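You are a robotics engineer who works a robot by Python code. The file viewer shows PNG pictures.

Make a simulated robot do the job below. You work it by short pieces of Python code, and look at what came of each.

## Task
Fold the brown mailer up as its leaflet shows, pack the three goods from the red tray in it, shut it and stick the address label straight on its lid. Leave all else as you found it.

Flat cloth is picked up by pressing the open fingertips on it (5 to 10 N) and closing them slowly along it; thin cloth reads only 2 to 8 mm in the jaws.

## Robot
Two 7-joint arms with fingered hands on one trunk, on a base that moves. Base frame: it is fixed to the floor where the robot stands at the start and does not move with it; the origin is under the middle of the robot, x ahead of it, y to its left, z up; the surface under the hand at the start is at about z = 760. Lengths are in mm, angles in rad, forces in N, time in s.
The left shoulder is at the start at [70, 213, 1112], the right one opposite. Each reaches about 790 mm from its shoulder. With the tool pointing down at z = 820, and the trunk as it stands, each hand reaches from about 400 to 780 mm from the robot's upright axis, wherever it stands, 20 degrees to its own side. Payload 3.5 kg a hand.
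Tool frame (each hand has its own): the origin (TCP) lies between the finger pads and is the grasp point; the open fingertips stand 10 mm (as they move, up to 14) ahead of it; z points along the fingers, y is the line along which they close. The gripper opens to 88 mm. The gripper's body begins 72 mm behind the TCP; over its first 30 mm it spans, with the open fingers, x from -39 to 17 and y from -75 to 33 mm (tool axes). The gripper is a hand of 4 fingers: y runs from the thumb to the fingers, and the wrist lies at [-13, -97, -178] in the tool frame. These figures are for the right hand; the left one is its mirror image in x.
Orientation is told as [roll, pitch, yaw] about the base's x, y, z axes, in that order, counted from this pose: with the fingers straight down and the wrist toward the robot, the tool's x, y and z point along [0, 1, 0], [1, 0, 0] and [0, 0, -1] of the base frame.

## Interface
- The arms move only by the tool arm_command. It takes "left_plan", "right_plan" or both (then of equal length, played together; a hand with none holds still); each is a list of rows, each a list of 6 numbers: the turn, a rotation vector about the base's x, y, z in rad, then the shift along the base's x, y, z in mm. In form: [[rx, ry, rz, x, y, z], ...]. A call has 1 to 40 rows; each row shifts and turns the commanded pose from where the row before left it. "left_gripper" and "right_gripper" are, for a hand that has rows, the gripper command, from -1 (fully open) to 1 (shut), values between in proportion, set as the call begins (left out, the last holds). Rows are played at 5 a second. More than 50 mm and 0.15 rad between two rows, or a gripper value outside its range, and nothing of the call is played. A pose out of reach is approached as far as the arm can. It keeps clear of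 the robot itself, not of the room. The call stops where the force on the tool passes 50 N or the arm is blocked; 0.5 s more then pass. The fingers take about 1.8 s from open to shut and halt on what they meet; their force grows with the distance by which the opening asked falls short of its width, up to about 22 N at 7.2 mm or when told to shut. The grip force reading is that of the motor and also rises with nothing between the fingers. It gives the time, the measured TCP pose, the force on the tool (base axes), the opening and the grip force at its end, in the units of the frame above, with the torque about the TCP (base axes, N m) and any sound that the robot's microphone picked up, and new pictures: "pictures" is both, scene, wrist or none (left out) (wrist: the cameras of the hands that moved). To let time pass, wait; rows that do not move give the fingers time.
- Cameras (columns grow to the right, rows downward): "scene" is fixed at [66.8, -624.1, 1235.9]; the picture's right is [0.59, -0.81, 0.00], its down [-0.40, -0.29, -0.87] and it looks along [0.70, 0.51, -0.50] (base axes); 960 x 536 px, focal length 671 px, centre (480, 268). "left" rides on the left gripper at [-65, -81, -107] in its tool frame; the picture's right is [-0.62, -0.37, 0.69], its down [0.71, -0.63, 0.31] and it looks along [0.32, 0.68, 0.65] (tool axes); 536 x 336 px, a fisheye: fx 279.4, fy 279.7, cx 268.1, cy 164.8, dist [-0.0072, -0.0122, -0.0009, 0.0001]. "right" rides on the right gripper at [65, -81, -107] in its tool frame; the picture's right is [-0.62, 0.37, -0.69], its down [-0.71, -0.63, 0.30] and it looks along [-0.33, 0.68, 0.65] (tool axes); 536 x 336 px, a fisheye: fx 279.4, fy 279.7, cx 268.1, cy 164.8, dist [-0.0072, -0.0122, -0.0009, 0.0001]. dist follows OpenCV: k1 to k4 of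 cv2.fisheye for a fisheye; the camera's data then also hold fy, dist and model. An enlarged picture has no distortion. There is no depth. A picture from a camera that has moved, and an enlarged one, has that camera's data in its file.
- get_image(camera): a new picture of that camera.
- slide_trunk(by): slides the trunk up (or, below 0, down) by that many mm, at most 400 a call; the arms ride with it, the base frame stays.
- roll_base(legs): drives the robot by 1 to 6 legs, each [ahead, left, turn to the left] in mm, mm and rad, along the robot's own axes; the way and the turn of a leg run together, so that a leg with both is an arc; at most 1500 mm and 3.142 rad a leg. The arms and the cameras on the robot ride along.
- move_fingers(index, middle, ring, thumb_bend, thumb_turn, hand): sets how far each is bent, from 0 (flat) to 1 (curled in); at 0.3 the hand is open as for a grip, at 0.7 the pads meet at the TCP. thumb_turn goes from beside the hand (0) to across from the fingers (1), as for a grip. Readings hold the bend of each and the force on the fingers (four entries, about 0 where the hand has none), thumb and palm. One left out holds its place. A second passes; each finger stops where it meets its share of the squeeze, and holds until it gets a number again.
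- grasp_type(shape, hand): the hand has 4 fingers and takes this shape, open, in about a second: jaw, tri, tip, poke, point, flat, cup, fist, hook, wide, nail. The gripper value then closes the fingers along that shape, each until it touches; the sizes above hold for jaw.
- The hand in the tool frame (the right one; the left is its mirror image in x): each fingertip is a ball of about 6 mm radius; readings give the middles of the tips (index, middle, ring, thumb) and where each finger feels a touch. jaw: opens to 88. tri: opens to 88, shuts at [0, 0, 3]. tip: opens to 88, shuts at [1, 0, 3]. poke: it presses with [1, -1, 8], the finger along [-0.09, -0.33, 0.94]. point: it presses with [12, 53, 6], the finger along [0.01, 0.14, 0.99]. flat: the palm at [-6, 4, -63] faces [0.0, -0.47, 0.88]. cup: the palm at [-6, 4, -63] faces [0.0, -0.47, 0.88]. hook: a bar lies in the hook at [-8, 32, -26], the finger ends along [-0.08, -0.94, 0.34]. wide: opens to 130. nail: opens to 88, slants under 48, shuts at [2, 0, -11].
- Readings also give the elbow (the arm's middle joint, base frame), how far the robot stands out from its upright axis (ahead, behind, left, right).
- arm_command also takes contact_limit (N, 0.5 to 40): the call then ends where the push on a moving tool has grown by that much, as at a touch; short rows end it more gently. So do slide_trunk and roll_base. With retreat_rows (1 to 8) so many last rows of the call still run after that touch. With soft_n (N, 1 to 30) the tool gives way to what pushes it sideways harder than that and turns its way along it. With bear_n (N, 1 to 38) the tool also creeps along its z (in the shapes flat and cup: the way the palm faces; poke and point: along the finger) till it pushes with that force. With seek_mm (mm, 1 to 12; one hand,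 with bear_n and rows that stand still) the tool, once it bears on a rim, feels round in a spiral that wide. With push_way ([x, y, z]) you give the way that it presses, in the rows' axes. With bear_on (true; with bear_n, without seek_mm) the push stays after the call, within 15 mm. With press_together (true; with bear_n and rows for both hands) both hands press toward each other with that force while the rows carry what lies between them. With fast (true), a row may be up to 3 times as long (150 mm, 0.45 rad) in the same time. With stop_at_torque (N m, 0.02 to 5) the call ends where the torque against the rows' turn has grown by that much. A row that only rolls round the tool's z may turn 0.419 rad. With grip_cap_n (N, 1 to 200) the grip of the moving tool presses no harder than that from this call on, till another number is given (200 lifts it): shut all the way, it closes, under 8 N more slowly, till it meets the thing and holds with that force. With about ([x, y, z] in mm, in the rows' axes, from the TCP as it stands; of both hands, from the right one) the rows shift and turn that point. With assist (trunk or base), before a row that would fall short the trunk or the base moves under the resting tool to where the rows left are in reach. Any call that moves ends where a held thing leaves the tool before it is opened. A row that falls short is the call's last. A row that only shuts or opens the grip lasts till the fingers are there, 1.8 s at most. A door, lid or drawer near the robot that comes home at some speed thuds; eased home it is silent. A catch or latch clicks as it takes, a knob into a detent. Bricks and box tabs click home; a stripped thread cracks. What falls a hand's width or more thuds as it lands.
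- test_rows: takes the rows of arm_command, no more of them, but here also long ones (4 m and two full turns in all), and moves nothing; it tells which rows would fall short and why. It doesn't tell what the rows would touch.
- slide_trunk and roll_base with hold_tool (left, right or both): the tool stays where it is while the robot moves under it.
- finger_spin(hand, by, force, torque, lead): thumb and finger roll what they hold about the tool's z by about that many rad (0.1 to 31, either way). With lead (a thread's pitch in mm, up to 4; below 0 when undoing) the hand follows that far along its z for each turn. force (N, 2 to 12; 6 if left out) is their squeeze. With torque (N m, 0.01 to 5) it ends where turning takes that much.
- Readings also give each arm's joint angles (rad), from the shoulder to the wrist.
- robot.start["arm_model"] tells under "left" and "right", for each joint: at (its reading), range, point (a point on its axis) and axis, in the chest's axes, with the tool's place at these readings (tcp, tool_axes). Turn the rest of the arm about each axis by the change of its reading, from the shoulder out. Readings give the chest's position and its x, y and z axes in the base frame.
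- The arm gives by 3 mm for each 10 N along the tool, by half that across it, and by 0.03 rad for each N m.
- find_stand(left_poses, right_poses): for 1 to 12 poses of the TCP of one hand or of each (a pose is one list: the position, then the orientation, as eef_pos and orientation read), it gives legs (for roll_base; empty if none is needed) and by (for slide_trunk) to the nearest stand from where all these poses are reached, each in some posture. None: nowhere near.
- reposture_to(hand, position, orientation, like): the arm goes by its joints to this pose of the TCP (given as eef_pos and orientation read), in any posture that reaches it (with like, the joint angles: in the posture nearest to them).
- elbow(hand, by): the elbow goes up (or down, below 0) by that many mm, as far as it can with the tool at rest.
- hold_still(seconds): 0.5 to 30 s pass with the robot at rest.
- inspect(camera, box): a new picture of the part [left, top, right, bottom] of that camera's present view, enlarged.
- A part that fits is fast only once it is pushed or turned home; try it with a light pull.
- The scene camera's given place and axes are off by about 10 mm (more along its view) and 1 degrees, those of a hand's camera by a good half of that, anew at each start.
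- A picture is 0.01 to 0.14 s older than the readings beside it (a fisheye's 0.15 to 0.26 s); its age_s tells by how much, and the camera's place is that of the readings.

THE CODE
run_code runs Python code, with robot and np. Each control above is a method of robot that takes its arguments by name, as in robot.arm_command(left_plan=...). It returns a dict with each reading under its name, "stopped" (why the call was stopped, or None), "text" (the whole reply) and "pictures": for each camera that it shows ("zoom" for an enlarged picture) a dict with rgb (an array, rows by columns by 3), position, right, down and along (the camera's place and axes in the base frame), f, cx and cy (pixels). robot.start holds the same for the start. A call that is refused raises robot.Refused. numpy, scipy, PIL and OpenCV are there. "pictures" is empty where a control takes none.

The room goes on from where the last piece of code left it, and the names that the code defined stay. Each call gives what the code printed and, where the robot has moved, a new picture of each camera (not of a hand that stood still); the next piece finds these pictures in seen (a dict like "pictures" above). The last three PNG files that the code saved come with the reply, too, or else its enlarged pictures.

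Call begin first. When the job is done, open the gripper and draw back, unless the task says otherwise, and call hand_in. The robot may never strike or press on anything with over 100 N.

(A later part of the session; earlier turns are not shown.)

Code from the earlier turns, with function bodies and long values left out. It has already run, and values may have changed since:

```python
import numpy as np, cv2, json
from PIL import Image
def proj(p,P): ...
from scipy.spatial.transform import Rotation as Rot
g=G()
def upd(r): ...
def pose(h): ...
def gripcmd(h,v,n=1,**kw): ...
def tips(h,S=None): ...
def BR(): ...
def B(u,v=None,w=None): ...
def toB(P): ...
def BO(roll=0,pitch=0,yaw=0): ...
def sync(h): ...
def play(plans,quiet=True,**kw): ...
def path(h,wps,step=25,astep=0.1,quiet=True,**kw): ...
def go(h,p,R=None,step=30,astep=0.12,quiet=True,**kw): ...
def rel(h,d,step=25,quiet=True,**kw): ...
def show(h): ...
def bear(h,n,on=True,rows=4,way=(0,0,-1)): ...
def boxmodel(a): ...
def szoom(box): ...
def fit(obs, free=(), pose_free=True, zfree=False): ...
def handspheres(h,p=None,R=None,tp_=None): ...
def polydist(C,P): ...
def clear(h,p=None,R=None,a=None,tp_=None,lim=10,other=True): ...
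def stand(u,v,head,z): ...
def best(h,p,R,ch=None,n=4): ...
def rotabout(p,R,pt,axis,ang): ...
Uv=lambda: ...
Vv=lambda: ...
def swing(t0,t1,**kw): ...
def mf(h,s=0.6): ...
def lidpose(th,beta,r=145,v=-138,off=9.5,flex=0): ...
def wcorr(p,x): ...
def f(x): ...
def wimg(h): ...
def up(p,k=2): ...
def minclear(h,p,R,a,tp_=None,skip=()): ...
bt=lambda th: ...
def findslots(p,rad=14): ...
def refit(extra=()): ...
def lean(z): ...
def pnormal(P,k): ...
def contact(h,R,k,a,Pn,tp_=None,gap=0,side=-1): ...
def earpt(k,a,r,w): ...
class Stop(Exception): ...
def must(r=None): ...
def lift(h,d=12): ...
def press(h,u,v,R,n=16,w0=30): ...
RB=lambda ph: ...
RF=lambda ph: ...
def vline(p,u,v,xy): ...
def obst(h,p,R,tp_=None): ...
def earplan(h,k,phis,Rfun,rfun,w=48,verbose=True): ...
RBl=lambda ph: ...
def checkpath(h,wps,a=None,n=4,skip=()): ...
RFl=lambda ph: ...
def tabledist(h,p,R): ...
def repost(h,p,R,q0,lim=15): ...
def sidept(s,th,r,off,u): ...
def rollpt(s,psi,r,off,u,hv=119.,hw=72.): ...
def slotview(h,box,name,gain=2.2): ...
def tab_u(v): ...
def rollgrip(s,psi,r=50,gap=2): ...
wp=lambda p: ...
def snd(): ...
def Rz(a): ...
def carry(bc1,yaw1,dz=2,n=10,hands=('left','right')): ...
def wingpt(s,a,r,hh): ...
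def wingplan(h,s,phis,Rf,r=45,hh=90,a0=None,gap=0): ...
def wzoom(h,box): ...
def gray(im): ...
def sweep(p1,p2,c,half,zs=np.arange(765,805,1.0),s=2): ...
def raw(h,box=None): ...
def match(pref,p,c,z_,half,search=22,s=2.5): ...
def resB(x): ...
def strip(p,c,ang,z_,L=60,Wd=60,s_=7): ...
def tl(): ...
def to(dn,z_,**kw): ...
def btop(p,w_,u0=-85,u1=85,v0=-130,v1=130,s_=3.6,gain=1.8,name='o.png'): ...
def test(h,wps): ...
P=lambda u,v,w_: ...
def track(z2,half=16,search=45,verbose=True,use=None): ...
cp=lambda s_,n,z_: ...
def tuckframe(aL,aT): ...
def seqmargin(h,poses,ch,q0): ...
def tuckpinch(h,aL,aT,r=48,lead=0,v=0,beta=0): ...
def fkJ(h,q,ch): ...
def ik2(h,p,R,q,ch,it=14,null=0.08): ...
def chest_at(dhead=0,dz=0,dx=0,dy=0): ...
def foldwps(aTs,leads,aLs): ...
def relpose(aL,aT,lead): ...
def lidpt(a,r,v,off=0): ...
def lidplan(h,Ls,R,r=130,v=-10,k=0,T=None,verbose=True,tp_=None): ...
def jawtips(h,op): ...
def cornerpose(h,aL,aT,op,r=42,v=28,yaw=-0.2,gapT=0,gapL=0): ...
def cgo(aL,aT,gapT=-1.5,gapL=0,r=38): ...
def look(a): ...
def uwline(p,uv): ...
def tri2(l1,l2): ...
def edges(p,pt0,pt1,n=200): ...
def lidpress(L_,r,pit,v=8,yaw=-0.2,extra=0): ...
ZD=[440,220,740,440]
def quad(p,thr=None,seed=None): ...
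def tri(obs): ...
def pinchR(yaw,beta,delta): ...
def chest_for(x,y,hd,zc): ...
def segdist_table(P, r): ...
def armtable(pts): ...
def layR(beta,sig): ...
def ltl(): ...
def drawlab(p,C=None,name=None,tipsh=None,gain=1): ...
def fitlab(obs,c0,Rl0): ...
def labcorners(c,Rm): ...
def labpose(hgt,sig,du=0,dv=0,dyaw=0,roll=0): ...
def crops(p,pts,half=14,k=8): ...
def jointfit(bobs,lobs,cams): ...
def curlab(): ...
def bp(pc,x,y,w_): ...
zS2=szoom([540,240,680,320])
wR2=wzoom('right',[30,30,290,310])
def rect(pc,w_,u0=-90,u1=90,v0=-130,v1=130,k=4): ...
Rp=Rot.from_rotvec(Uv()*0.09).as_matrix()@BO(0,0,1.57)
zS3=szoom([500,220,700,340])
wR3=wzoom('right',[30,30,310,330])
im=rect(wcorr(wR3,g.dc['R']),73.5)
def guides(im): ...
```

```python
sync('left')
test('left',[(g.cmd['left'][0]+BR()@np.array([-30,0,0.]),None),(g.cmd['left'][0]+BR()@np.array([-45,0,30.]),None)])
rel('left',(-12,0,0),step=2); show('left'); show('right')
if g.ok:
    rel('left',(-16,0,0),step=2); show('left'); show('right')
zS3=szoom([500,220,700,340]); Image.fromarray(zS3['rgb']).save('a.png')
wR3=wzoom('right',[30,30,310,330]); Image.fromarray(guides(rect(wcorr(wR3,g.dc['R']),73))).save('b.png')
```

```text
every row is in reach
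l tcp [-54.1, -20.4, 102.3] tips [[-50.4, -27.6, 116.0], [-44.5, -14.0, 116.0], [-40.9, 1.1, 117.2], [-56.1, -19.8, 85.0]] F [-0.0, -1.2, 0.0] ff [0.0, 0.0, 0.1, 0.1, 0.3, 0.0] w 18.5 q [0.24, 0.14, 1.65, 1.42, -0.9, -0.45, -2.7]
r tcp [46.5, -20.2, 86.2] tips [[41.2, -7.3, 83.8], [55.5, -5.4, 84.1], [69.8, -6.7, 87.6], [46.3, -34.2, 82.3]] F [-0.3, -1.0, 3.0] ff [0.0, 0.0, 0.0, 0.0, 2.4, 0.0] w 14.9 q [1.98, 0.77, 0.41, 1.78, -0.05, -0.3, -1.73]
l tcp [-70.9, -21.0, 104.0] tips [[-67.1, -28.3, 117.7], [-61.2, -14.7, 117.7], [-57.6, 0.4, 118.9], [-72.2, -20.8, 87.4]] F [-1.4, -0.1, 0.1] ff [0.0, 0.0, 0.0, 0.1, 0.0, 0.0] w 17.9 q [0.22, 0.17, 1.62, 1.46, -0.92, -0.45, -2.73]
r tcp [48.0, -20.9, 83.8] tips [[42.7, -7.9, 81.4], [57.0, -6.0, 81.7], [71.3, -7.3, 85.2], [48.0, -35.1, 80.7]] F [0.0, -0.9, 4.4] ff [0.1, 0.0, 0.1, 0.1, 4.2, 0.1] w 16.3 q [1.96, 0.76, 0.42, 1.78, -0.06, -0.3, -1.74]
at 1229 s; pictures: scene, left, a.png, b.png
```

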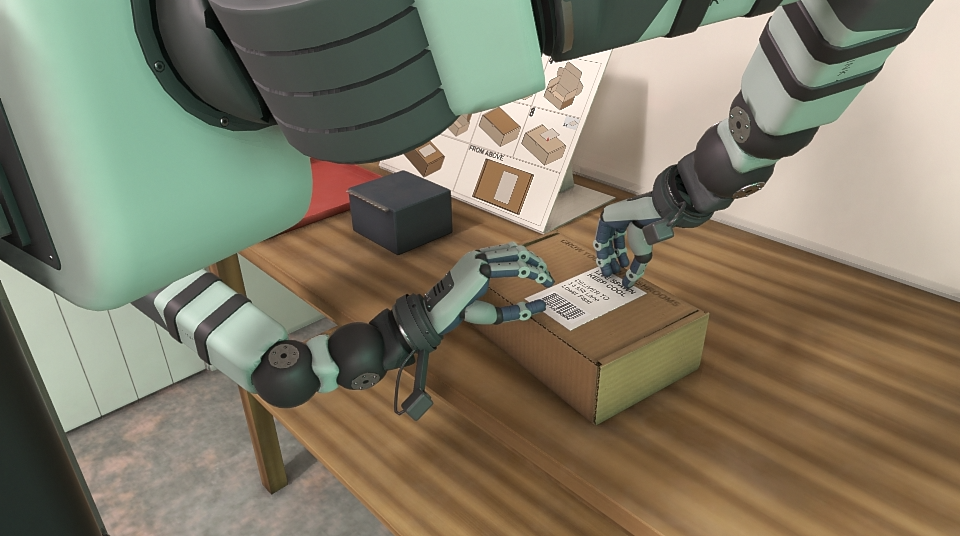

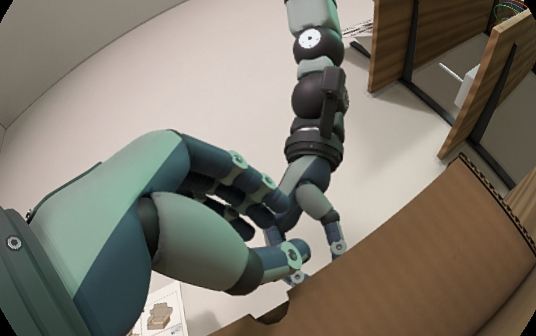

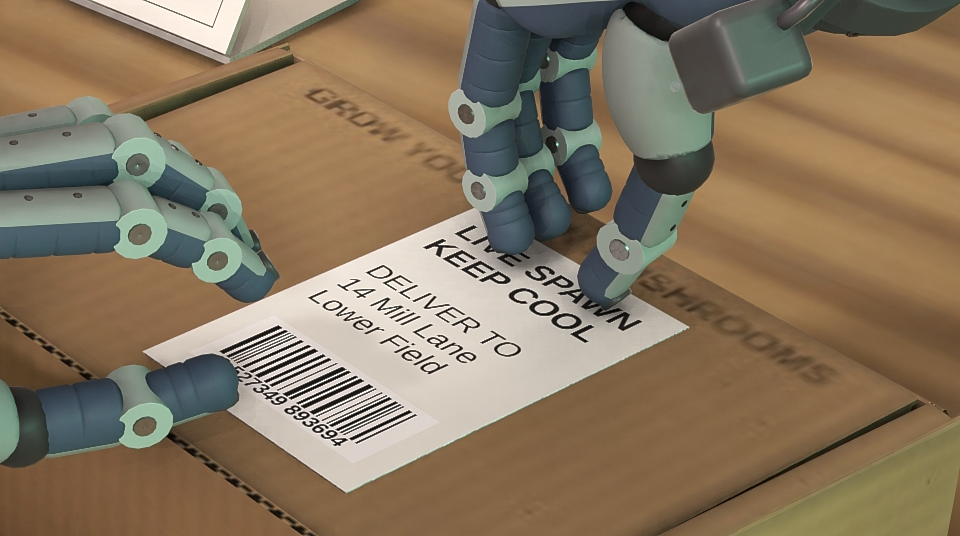

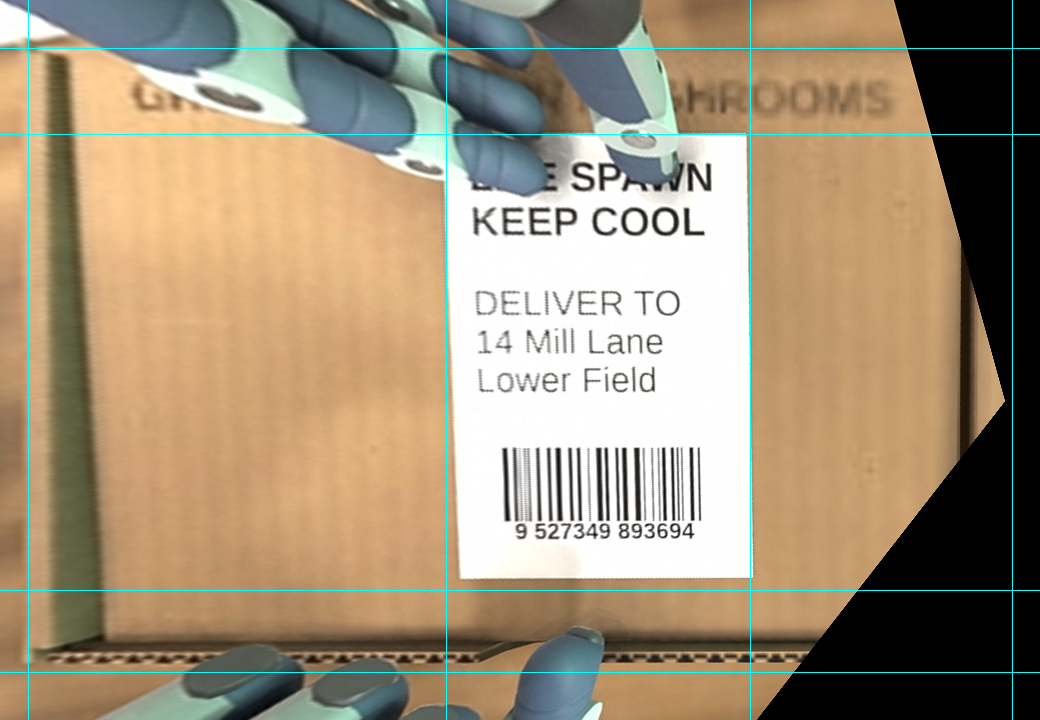

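```python
sync('left')
p0=g.cmd['left'][0]
wps=[(p0+BR()@np.array([-15,0,20.]),None),(p0+BR()@np.array([-30,60,60.]),None),(p0+BR()@np.array([-40,130,90.]),None)]
test('left',wps); print(g.reach, wps[-1][0])
if g.reach:
    path('left',wps,step=15); show('left')
bear('right',8,rows=8); print(g.S['right_mean force'],g.S.get('right_touch')); snd()
zS3=szoom(ZD); Image.fromarray(zS3['rgb']).save('a.png')
```

```text
every row is in reach
True [ 586.33745268 -188.92383699  957.        ]
l tcp [-110.0, 107.6, 193.4] tips [[-106.2, 100.4, 207.1], [-100.4, 114.0, 207.1], [-96.8, 129.0, 208.3], [-111.3, 107.9, 176.8]] F [0.7, 0.1, -0.3] ff [0.0, 0.0, 0.0, 0.0, 0.1, 0.0] w 17.9 q [0.32, 0.7, 1.6, 2.1, -0.92, -0.29, -2.74]
r tcp [48.4, -18.8, 84.5] tips [[43.1, -5.9, 82.1], [57.4, -4.0, 82.4], [71.7, -5.2, 85.9], [48.4, -32.9, 80.2]] F [0.1, -0.9, 8.4] ff [0.0, 0.0, 0.0, 0.0, 8.5, 0.0] w 14.6 q [1.96, 0.76, 0.42, 1.78, -0.06, -0.3, -1.74]
[-0.16, -1.21, 7.44] [None, None, None, [2.8, -17.2, 9.8]]
at 1234 s; pictures: scene, left, a.png
```

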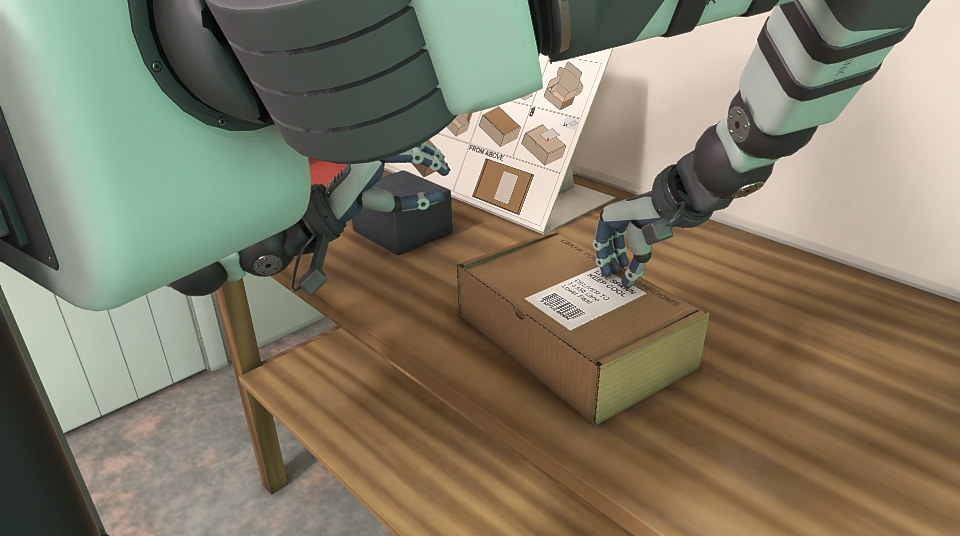

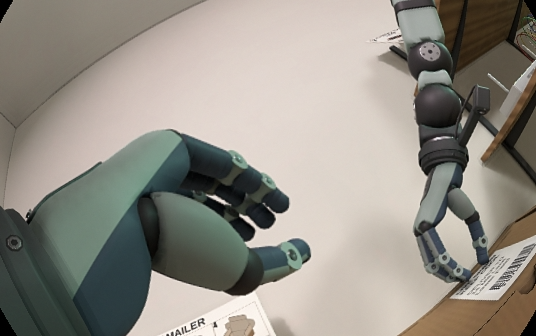

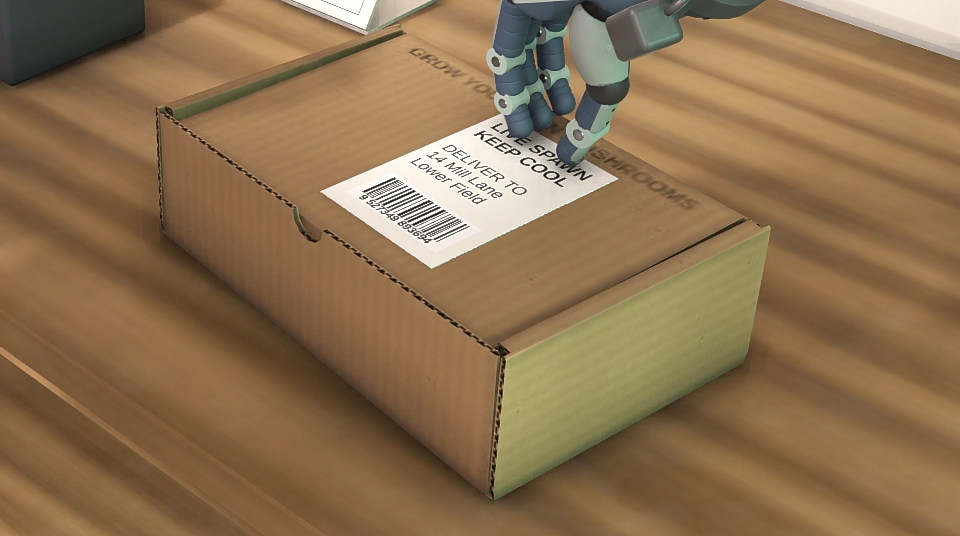

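```python
def dab(u,v,n=7):
    wc=84.6-(48-u)*0.03
    go('right',B(u,v+14,wc+9),Rp,step=20)
    if not g.ok: return False
    go('right',B(u,v+14,wc+1.5),Rp,step=4)
    play({'right':[[0]*6]*8},bear_n=n,push_way=[0,0,-1])
    T=toB(np.array(tips('right')))
    print((u,v),'thumb',T[3].round(1),'F',np.round(g.S['right_force'],1),'ff',np.round(g.S['right_finger forces'],1))
    lift('right',10); return True
lift('right',10)
for u,v in ((0,-19.6),(-46,-19.6),(-46,-47),(-46,8)):
    if not dab(u,v): break
zS3=szoom(ZD); Image.fromarray(zS3['rgb']).save('a.png')
```

```text
(0, -19.6) thumb [  1.2 -19.3  79. ] F [-1.5 -2.3  7.7] ff [0.  0.  0.  0.  8.2 0. ]
(-46, -19.6) thumb [-45.9 -19.7  77.1] F [-0.6 -1.5  6.9] ff [0.1 0.1 0.  0.  7.3 0.1]
(-46, -47) thumb [-47.3 -47.   77.1] F [-0.5 -2.2  7.7] ff [0.  0.1 0.  0.1 8.  0.1]
(-46, 8) thumb [-46.2   8.3  76.7] F [-0.6 -2.   7. ] ff [0.  0.1 0.  0.  6.6 0.1]
at 1254 s; pictures: scene, right, a.png
```

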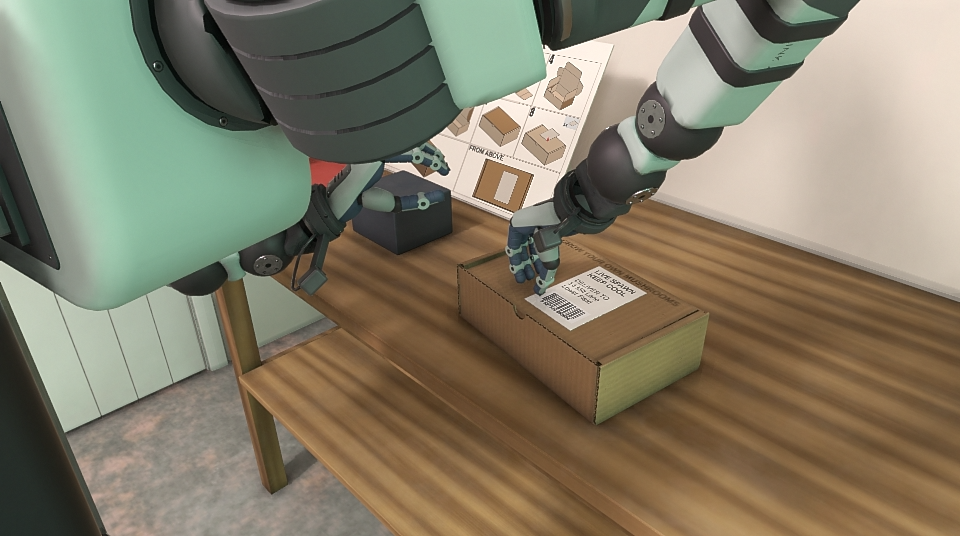

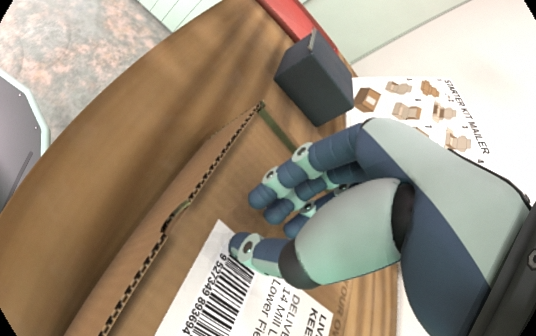

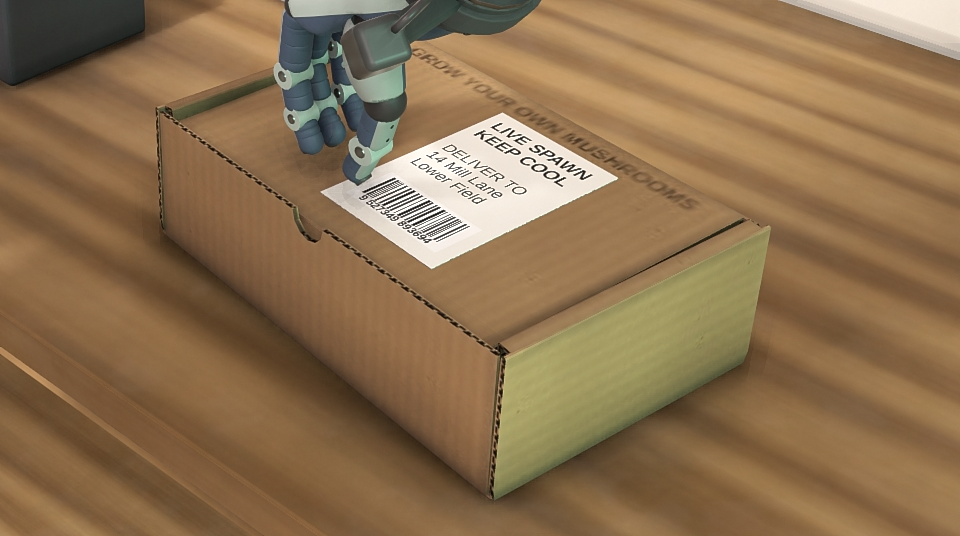

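```python
for u,v in ((-15,8),(15,8),(46,8),(46,-19.6),(46,-47),(15,-47),(-15,-47),(-23,-19.6),(23,-19.6)):
    if not dab(u,v): break
go('right',B(45,-30,125),Rp,step=15)
zS3=szoom(ZD); Image.fromarray(zS3['rgb']).save('a.png')
wR3=wzoom('right',[10,20,310,335]); Image.fromarray(guides(rect(wcorr(wR3,g.dc['R']),72))).save('b.png')
```

```text
(-15, 8) thumb [-15.3   8.   78.6] F [-1.6 -1.9  7.1] ff [0.  0.1 0.1 0.  6.9 0. ]
(15, 8) thumb [16.5  7.1 78.7] F [ 0.1 -0.7  7. ] ff [0.  0.1 0.  0.  7.8 0. ]
(46, 8) thumb [46.1  6.8 79.9] F [-1.4 -1.1  5.9] ff [0.1 0.  0.  0.1 5.7 0. ]
(46, -19.6) thumb [ 46.4 -19.2  79.5] F [-1.2 -1.3  8.9] ff [0.1 0.  0.1 0.1 8.7 0. ]
(46, -47) thumb [ 47.7 -47.2  80. ] F [-1.4 -1.6  7.2] ff [0.1 0.  0.  0.  6.6 0. ]
(15, -47) thumb [ 16.2 -46.3  78.3] F [-1.2 -1.5  7.6] ff [0.  0.  0.  0.  8.  0.1]
(-15, -47) thumb [-16.2 -46.   78.6] F [-1.1 -0.9  8.9] ff [0.  0.  0.1 0.1 8.8 0. ]
(-23, -19.6) thumb [-23.2 -17.4  78.3] F [-0.6 -2.6  6.6] ff [0.  0.1 0.  0.1 7.1 0. ]
(23, -19.6) thumb [ 23.3 -19.1  79.9] F [-2.2 -0.7  5.9] ff [0.  0.1 0.1 0.1 6.1 0. ]
at 1295 s; pictures: scene, right, a.png, b.png
```

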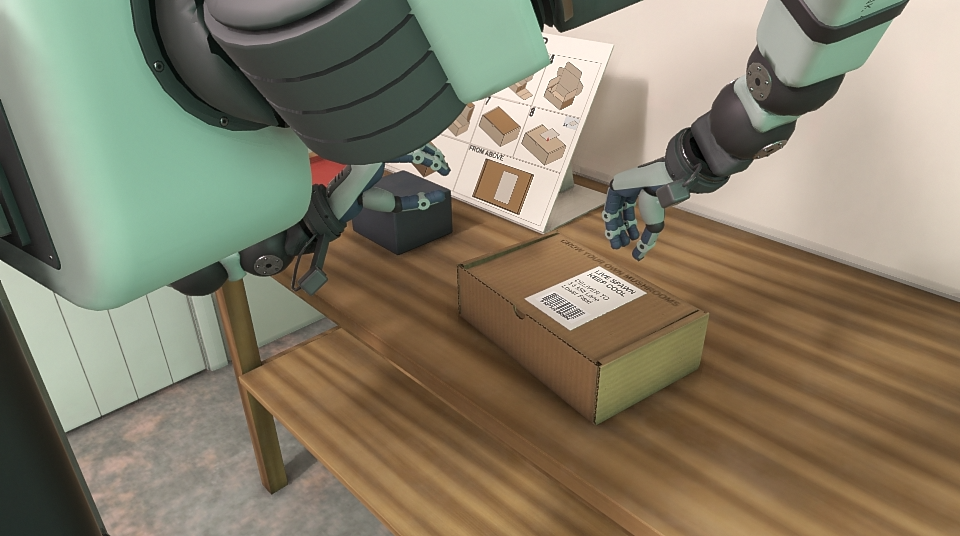

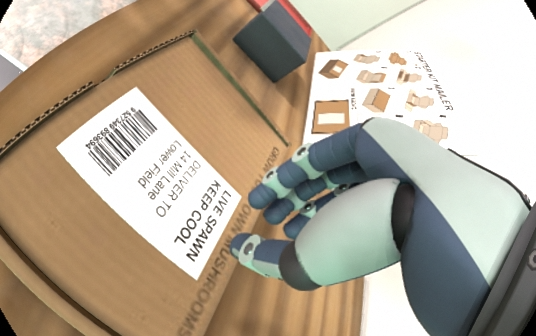

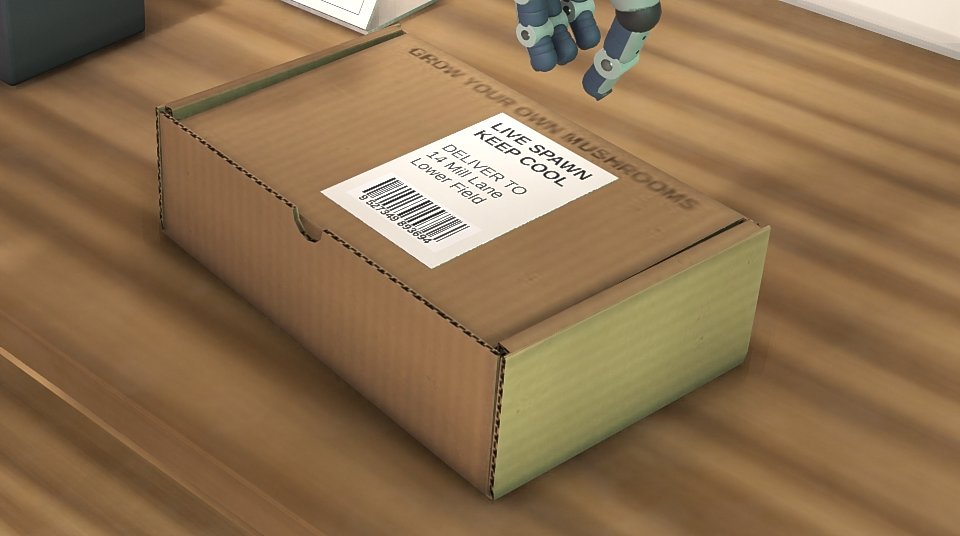

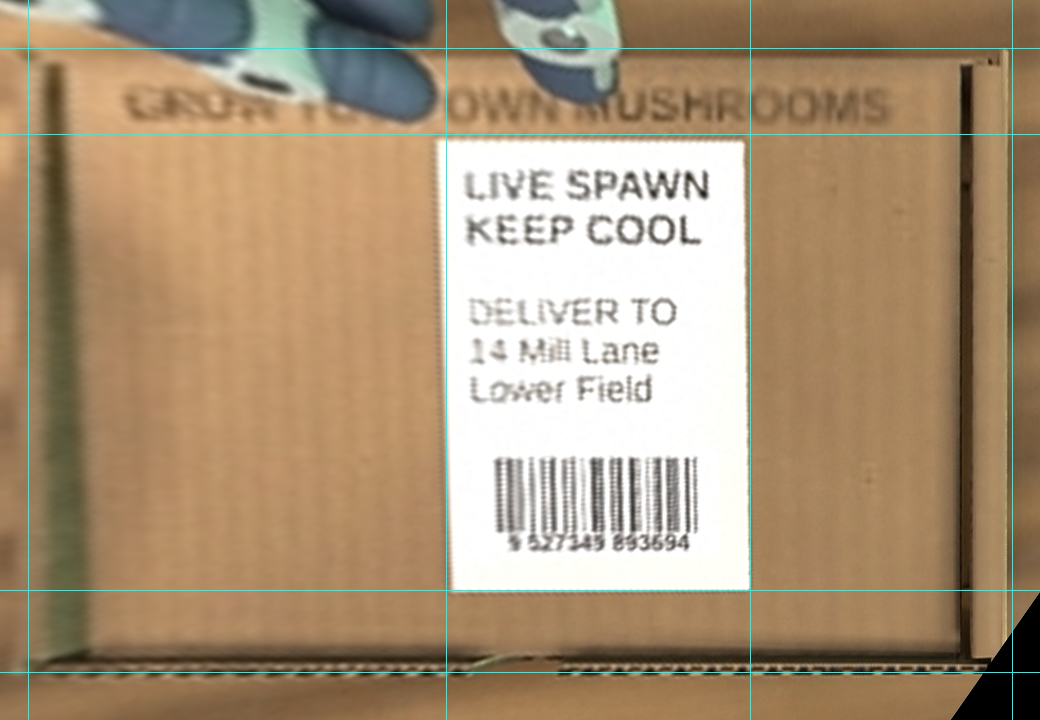

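```python
ZL=[520,255,660,335]
go('right',B(0,-5.6,110),Rp,step=20); zA=szoom(ZL)
go('right',B(0,-5.6,92),Rp,step=10); go('right',B(0,-5.6,84.8),Rp,step=4)
play({'right':[[0]*6]*6},bear_n=3.5,push_way=[0,0,-1]); show('right')
for i in range(3):
    d=BR()@np.array([0,-1.,0])
    play({'right':[[0,0,0,*d]]*2+[[0]*6]*2},bear_n=3.5,push_way=[0,0,-1])
    print(toB(np.array(tips('right')))[3].round(1),(BR().T@np.array(g.S['right_mean force'])).round(1))
lift('right',10); go('right',B(0,-5.6,110),Rp,step=20); zB=szoom(ZL)
Image.fromarray(zA['rgb']).save('a.png'); Image.fromarray(zB['rgb']).save('b.png')
D=np.abs(zA['rgb'].astype(int)-zB['rgb'].astype(int)); Image.fromarray(np.clip(D*3,0,255).astype(np.uint8)).save('c.png')
```

```text
r tcp [0.4, -4.8, 82.8] tips [[-4.9, 8.2, 80.4], [9.4, 10.1, 80.7], [23.7, 8.8, 84.2], [-0.0, -18.8, 77.8]] F [0.3, -1.6, 5.9] ff [0.0, 0.0, 0.0, 0.1, 5.4, 0.1] w 13.9 q [2.03, 0.68, 0.28, 1.96, -0.18, -0.13, -1.69]
[  0.7 -19.5  79.7] [-0.3 -0.2  2. ]
[  0.8 -20.7  77.4] [-0.4  0.4  3.7]
[ -0.2 -25.5  78.6] [0.3 0.7 2.7]
at 1304 s; pictures: scene, right, a.png, b.png, c.png
```

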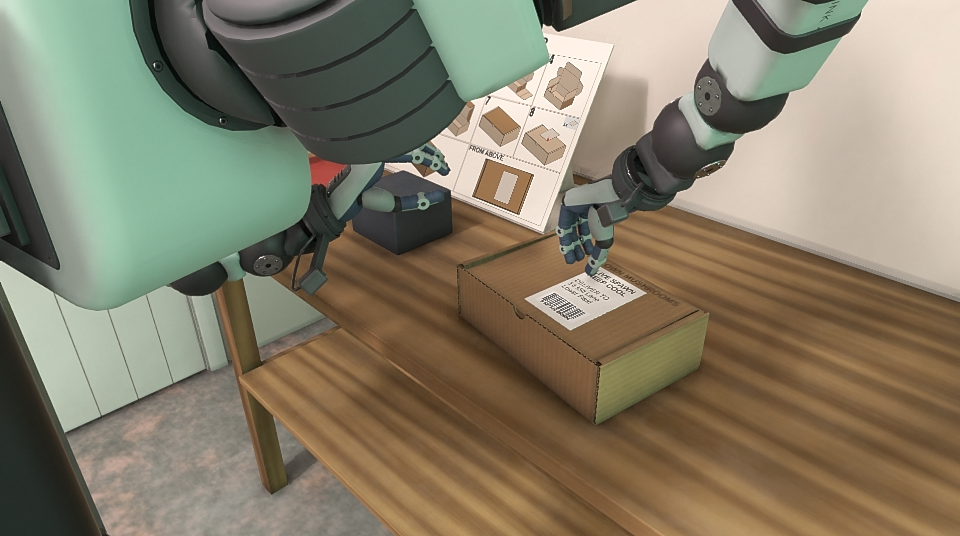

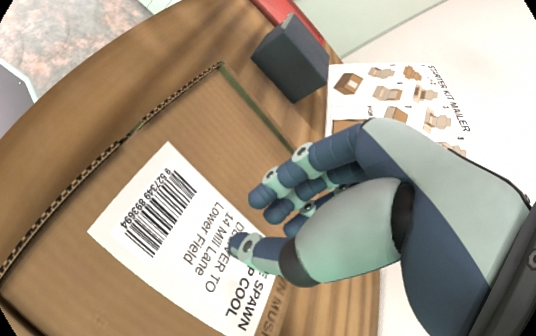

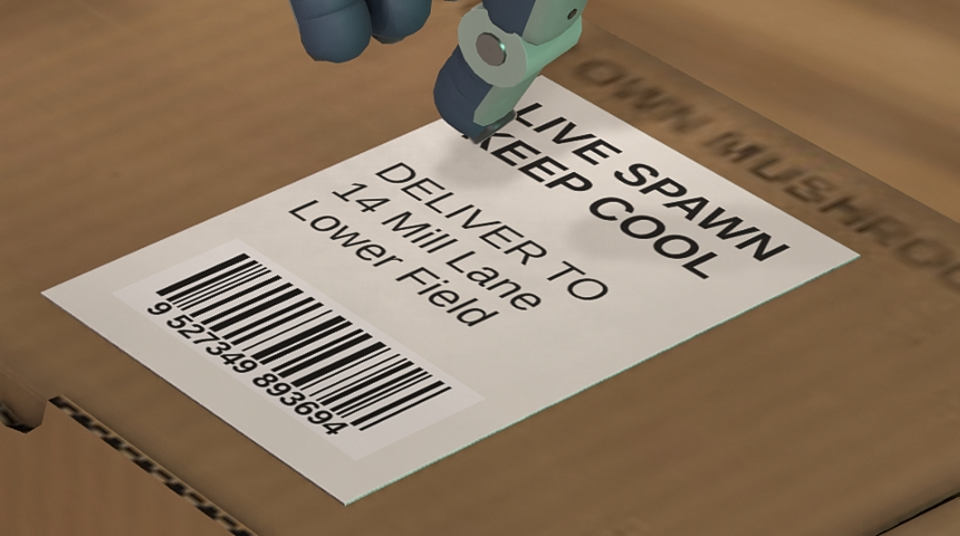

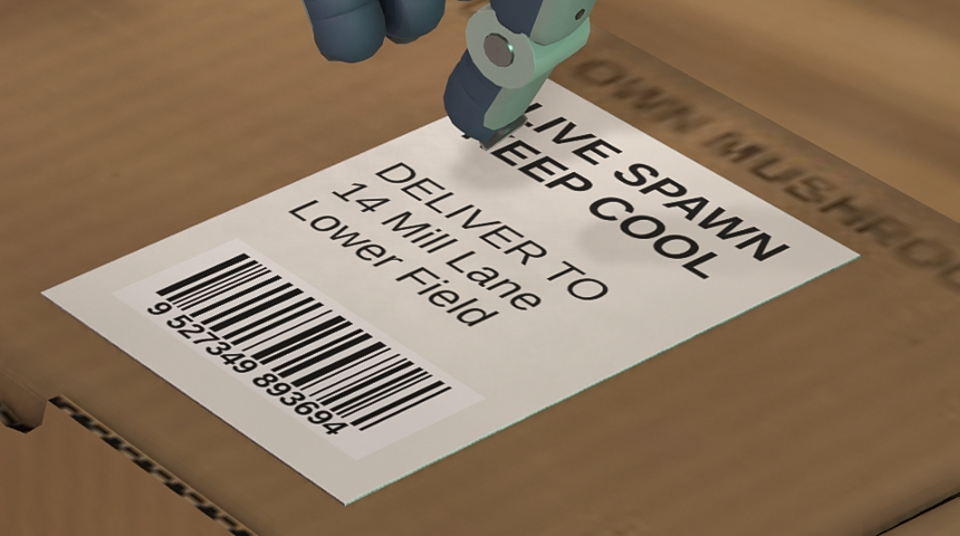

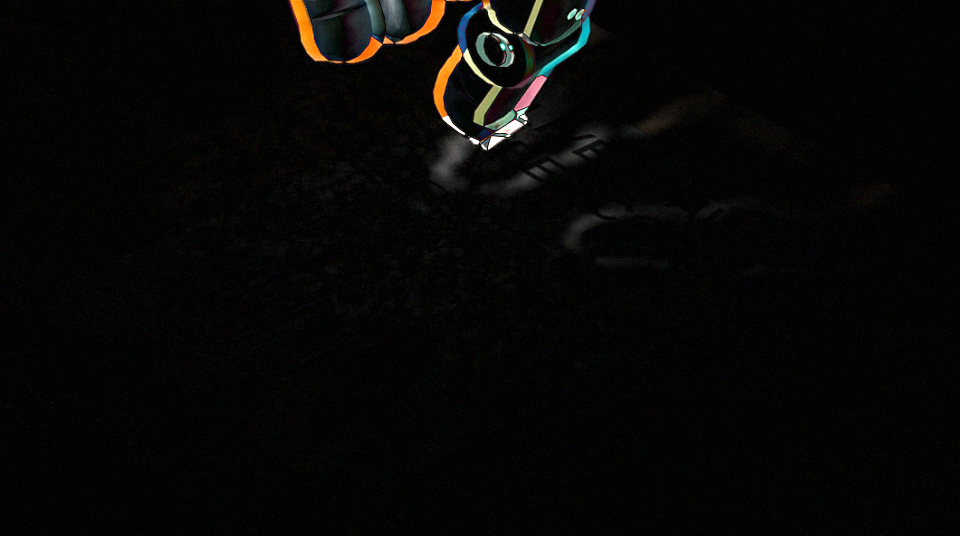

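```python
go('right',B(5,-60,170),Rp,step=20)
upd(robot.grasp_type(shape='point',hand='right')); sync('right'); show('right')
p_,R_=pose('right'); off=R_.T@(np.array(tips('right')[0])-p_); print(off)
Rq=Rot.from_rotvec(Uv()*0.35).as_matrix()@BO(0,0,1.57)
def pt(u,v,w): return (B(u,v,w)-Rq@off,Rq)
test('right',[pt(0,-15,120),pt(0,-15,77)]); print(g.reach)
loc=(R_.T@(np.array(tips('right'))-p_).T).T
print(toB(pt(0,-15,77)[0]+loc@Rq.T).round(1))
```

```text
r tcp [5.2, -61.6, 171.0] tips [[-7.2, -6.4, 177.2], [12.6, -72.3, 213.0], [26.1, -74.4, 219.8], [-10.1, -36.8, 196.6]] F [-0.2, 0.3, 0.1] ff [0.0, 0.1, 0.0, 0.1, 0.1, 0.0] w 0.0 q [2.48, 0.83, 0.07, 2.09, -0.07, -0.35, -1.7]
[12.4 55.5 -1. ]
every row is in reach
True
[[ -0.  -15.   77. ]
 [ 19.9 -87.8  94.9]
 [ 33.4 -91.6 100.9]
 [ -2.8 -49.3  88.1]]
at 1307 s; pictures: scene, right
```

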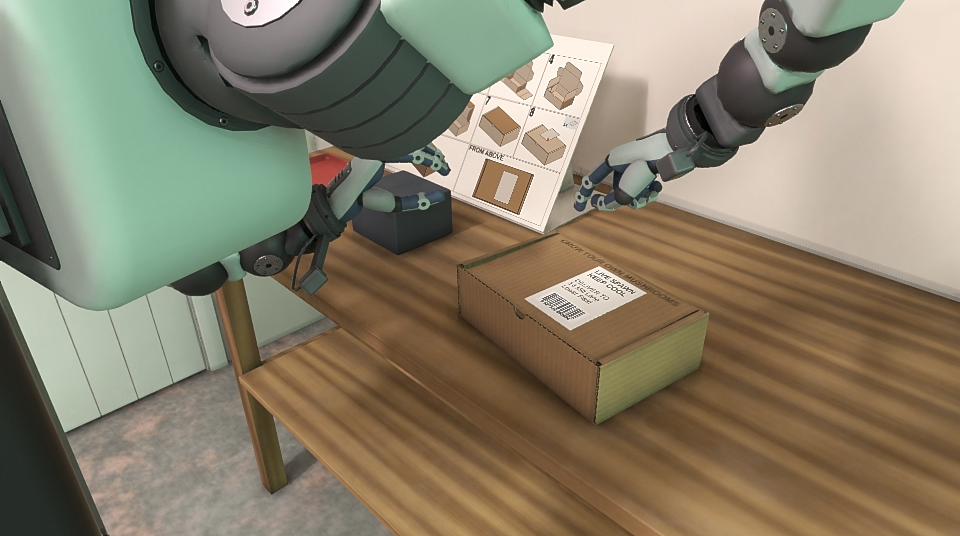

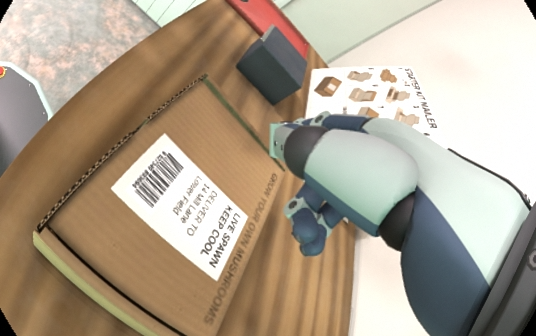

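```python
Rq=Rot.from_rotvec(Uv()*0.07).as_matrix()@BO(0,0,1.57)
go('right',*pt(0,-17,100),step=20); zA=szoom(ZL)
go('right',*pt(0,-17,86),step=8); go('right',*pt(0,-17,80.5),step=3)
play({'right':[[0]*6]*7},bear_n=3,push_way=[0,0,-1]); show('right'); print(g.S.get('right_touch'))
for i in range(3):
    d=BR()@np.array([0,-1.,0])
    play({'right':[[0,0,0,*d]]*2+[[0]*6]*2},bear_n=3,push_way=[0,0,-1])
    print(toB(np.array(tips('right')))[0].round(1),(BR().T@np.array(g.S['right_mean force'])).round(1),np.round(g.S['right_finger forces'],1))
lift('right',10); go('right',*pt(0,-17,100),step=20); zB=szoom(ZL)
Image.fromarray(zB['rgb']).save('b.png')
D=np.abs(zA['rgb'].astype(int)-zB['rgb'].astype(int)); Image.fromarray(np.clip(D*3,0,255).astype(np.uint8)).save('c.png')
```

```text
r tcp [12.7, -70.9, 72.0] tips [[1.7, -17.9, 75.5], [20.2, -80.9, 118.7], [33.6, -83.2, 123.2], [-2.8, -47.6, 97.1]] F [-0.9, -1.2, 3.0] ff [3.5, 0.1, 0.1, 0.0, 0.1, 0.0] w 0.0 q [2.07, 0.82, 0.17, 1.91, -0.18, -0.26, -1.83]
[[11.2, 53.1, 4.0], None, None, None]
[  0.9 -20.2  73. ] [-0.1  0.4  2.5] [2.4 0.  0.  0.  0.1 0. ]
[  0.7 -20.4  74.5] [0.1 1.2 3.7] [3.5 0.  0.1 0.1 0.  0.1]
[  0.7 -23.4  75. ] [0.1 1.  3.7] [3.8 0.  0.  0.1 0.1 0.1]
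at 1318 s; pictures: scene, right, b.png, c.png
```

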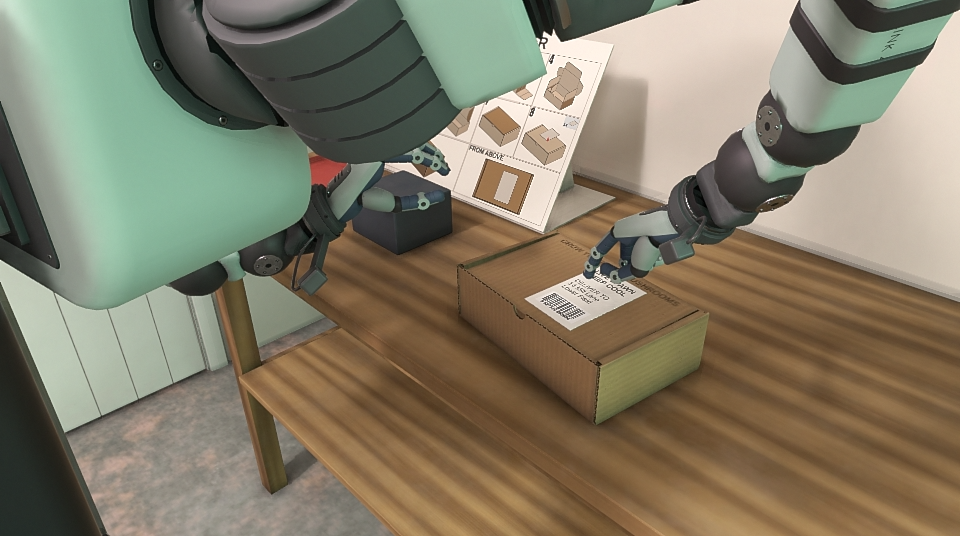

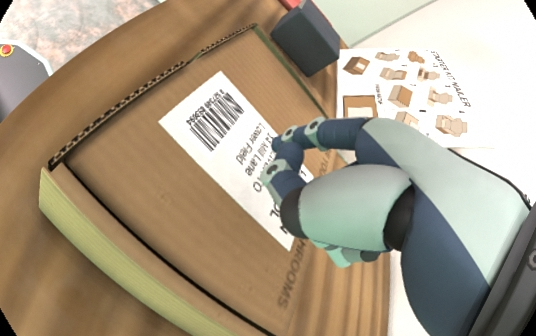

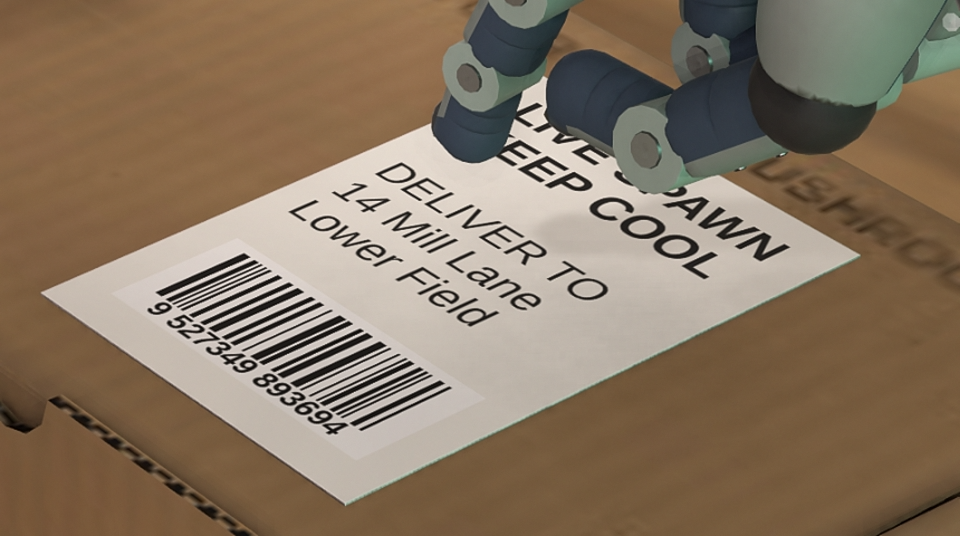

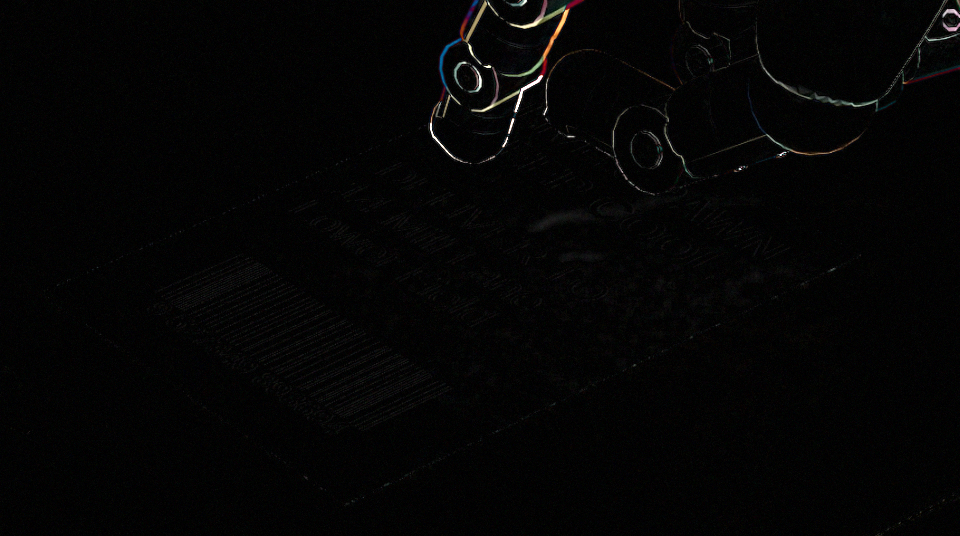

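```python
go('right',*pt(0,-5,100),step=20)
go('right',*pt(0,-5,84),step=8); go('right',*pt(0,-5,78.5),step=3)
play({'right':[[0]*6]*6},bear_n=3,push_way=[0,0,-1])
for i in range(5):
    d=BR()@np.array([0,-1.3,0])
    play({'right':[[0,0,0,*d]]*3+[[0]*6]*2},bear_n=3,push_way=[0,0,-1])
    z=szoom(ZL); 
    sh=cv2.phaseCorrelate(cv2.cvtColor(zA['rgb'][300:520,30:420],cv2.COLOR_RGB2GRAY).astype(np.float32),cv2.cvtColor(z['rgb'][300:520,30:420],cv2.COLOR_RGB2GRAY).astype(np.float32))[0]
    print(toB(np.array(tips('right')))[0].round(1),(BR().T@np.array(g.S['right_mean force'])).round(1),np.round(g.S['right_finger forces'],1),np.round(sh,1))
    if np.hypot(*sh)>6: break
lift('right',10); go('right',*pt(0,-17,100),step=20); zB=szoom(ZL)
Image.fromarray(zB['rgb']).save('b.png')
D=np.abs(zA['rgb'].astype(int)-zB['rgb'].astype(int)); Image.fromarray(np.clip(D*3,0,255).astype(np.uint8)).save('c.png')
```

```text
[-0.1 -8.8 75.7] [0.1 1.3 3.4] [3.2 0.  0.  0.  0.  0. ] [0.  0.8]
[  0.6 -12.4  75.5] [0.  1.2 3.1] [3.1 0.  0.1 0.  0.1 0. ] [0.1 0.9]
[  0.  -18.5  74.7] [-0.8  0.7  2.7] [4.8 0.  0.1 0.  0.1 0.1] [0.2 0.9]
[  0.8 -23.9  74.3] [-0.5  1.2  2.3] [2.5 0.1 0.  0.  0.  0. ] [0.1 0.9]
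[  2.1 -26.2  74.9] [0.1 1.3 2.7] [2.1 0.1 0.  0.1 0.  0. ] [0.1 0.8]
at 1330 s; pictures: scene, b.png, c.png
```

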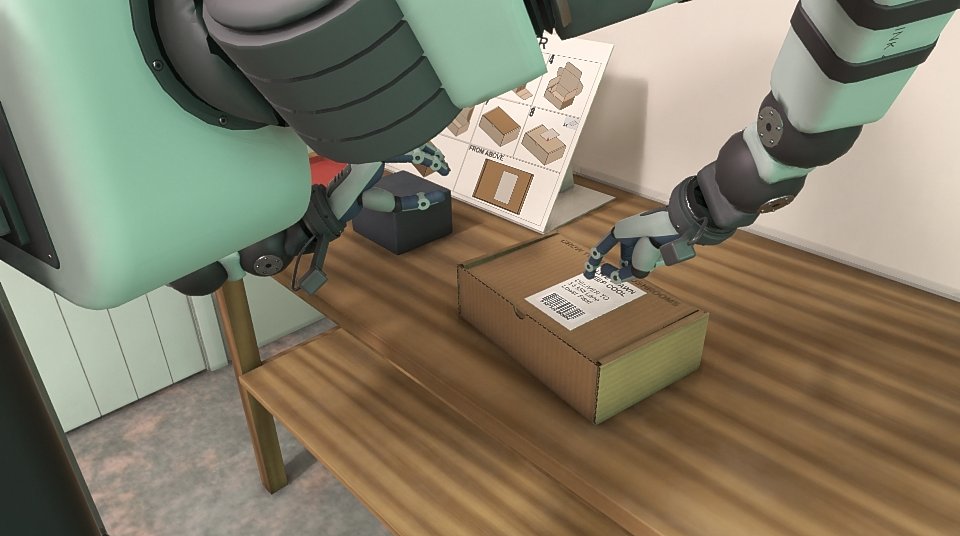

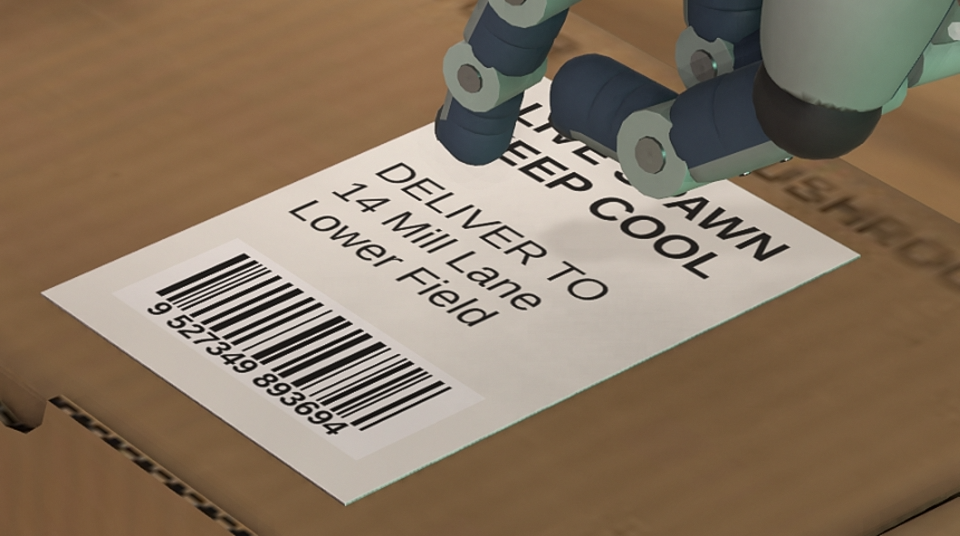

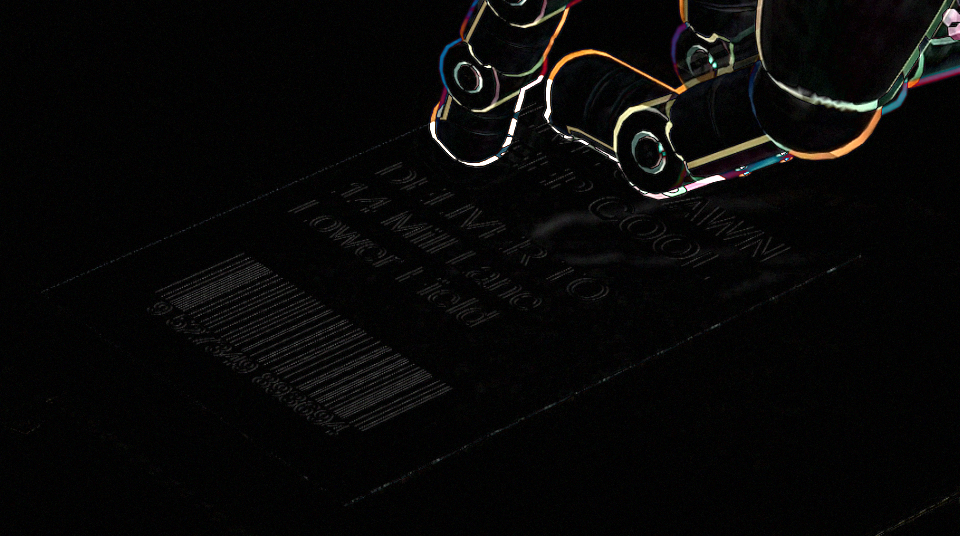

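```python
def stroke(v,u0,u1,n=6):
    w0=76.3+u0*0.03
    go('right',*pt(u0,v,w0+12),step=20); go('right',*pt(u0,v,w0+2.5),step=4)
    play({'right':[[0]*6]*5},bear_n=n,push_way=[0,0,-1])
    k=18; d=BR()@np.array([(u1-u0)/k,0,(u1-u0)/k*0.03])
    play({'right':[[0,0,0,*d]]*k+[[0]*6]*2},bear_n=n,push_way=[0,0,-1])
    ok=g.ok
    print(v,toB(np.array(tips('right')))[0].round(1),(BR().T@np.array(g.S['right_force'])).round(1),np.round(g.S['right_finger forces'],1),g.S['stopped'])
    lift('right',10)
    z=szoom(ZL)
    sh=cv2.phaseCorrelate(cv2.cvtColor(zA['rgb'][380:536,0:300],cv2.COLOR_RGB2GRAY).astype(np.float32),cv2.cvtColor(z['rgb'][380:536,0:300],cv2.COLOR_RGB2GRAY).astype(np.float32))[0]
    print('  shift px',np.round(sh,1)); return ok
stroke(-19.6,-50,50) and stroke(-4,50,-50) and stroke(11,-50,50)
zS3=szoom(ZD); Image.fromarray(zS3['rgb']).save('a.png')
```

```text
-19.6 [ 48.1 -21.4  75.9] [-3.1  0.2  5.7] [6. 0. 0. 0. 0. 0.] None
  shift px [ 0.4 -0.1]
-4 [-46.5  -4.1  73.2] [ 2.7 -0.5  5. ] [5.5 0.  0.1 0.  0.1 0.1] None
  shift px [0.1 0. ]
11 [46.8  9.2 76.1] [-3.5  0.5  5.2] [5.8 0.  0.1 0.1 0.  0.1] None
  shift px [ 0.3 -0.2]
at 1354 s; pictures: scene, right, a.png
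```

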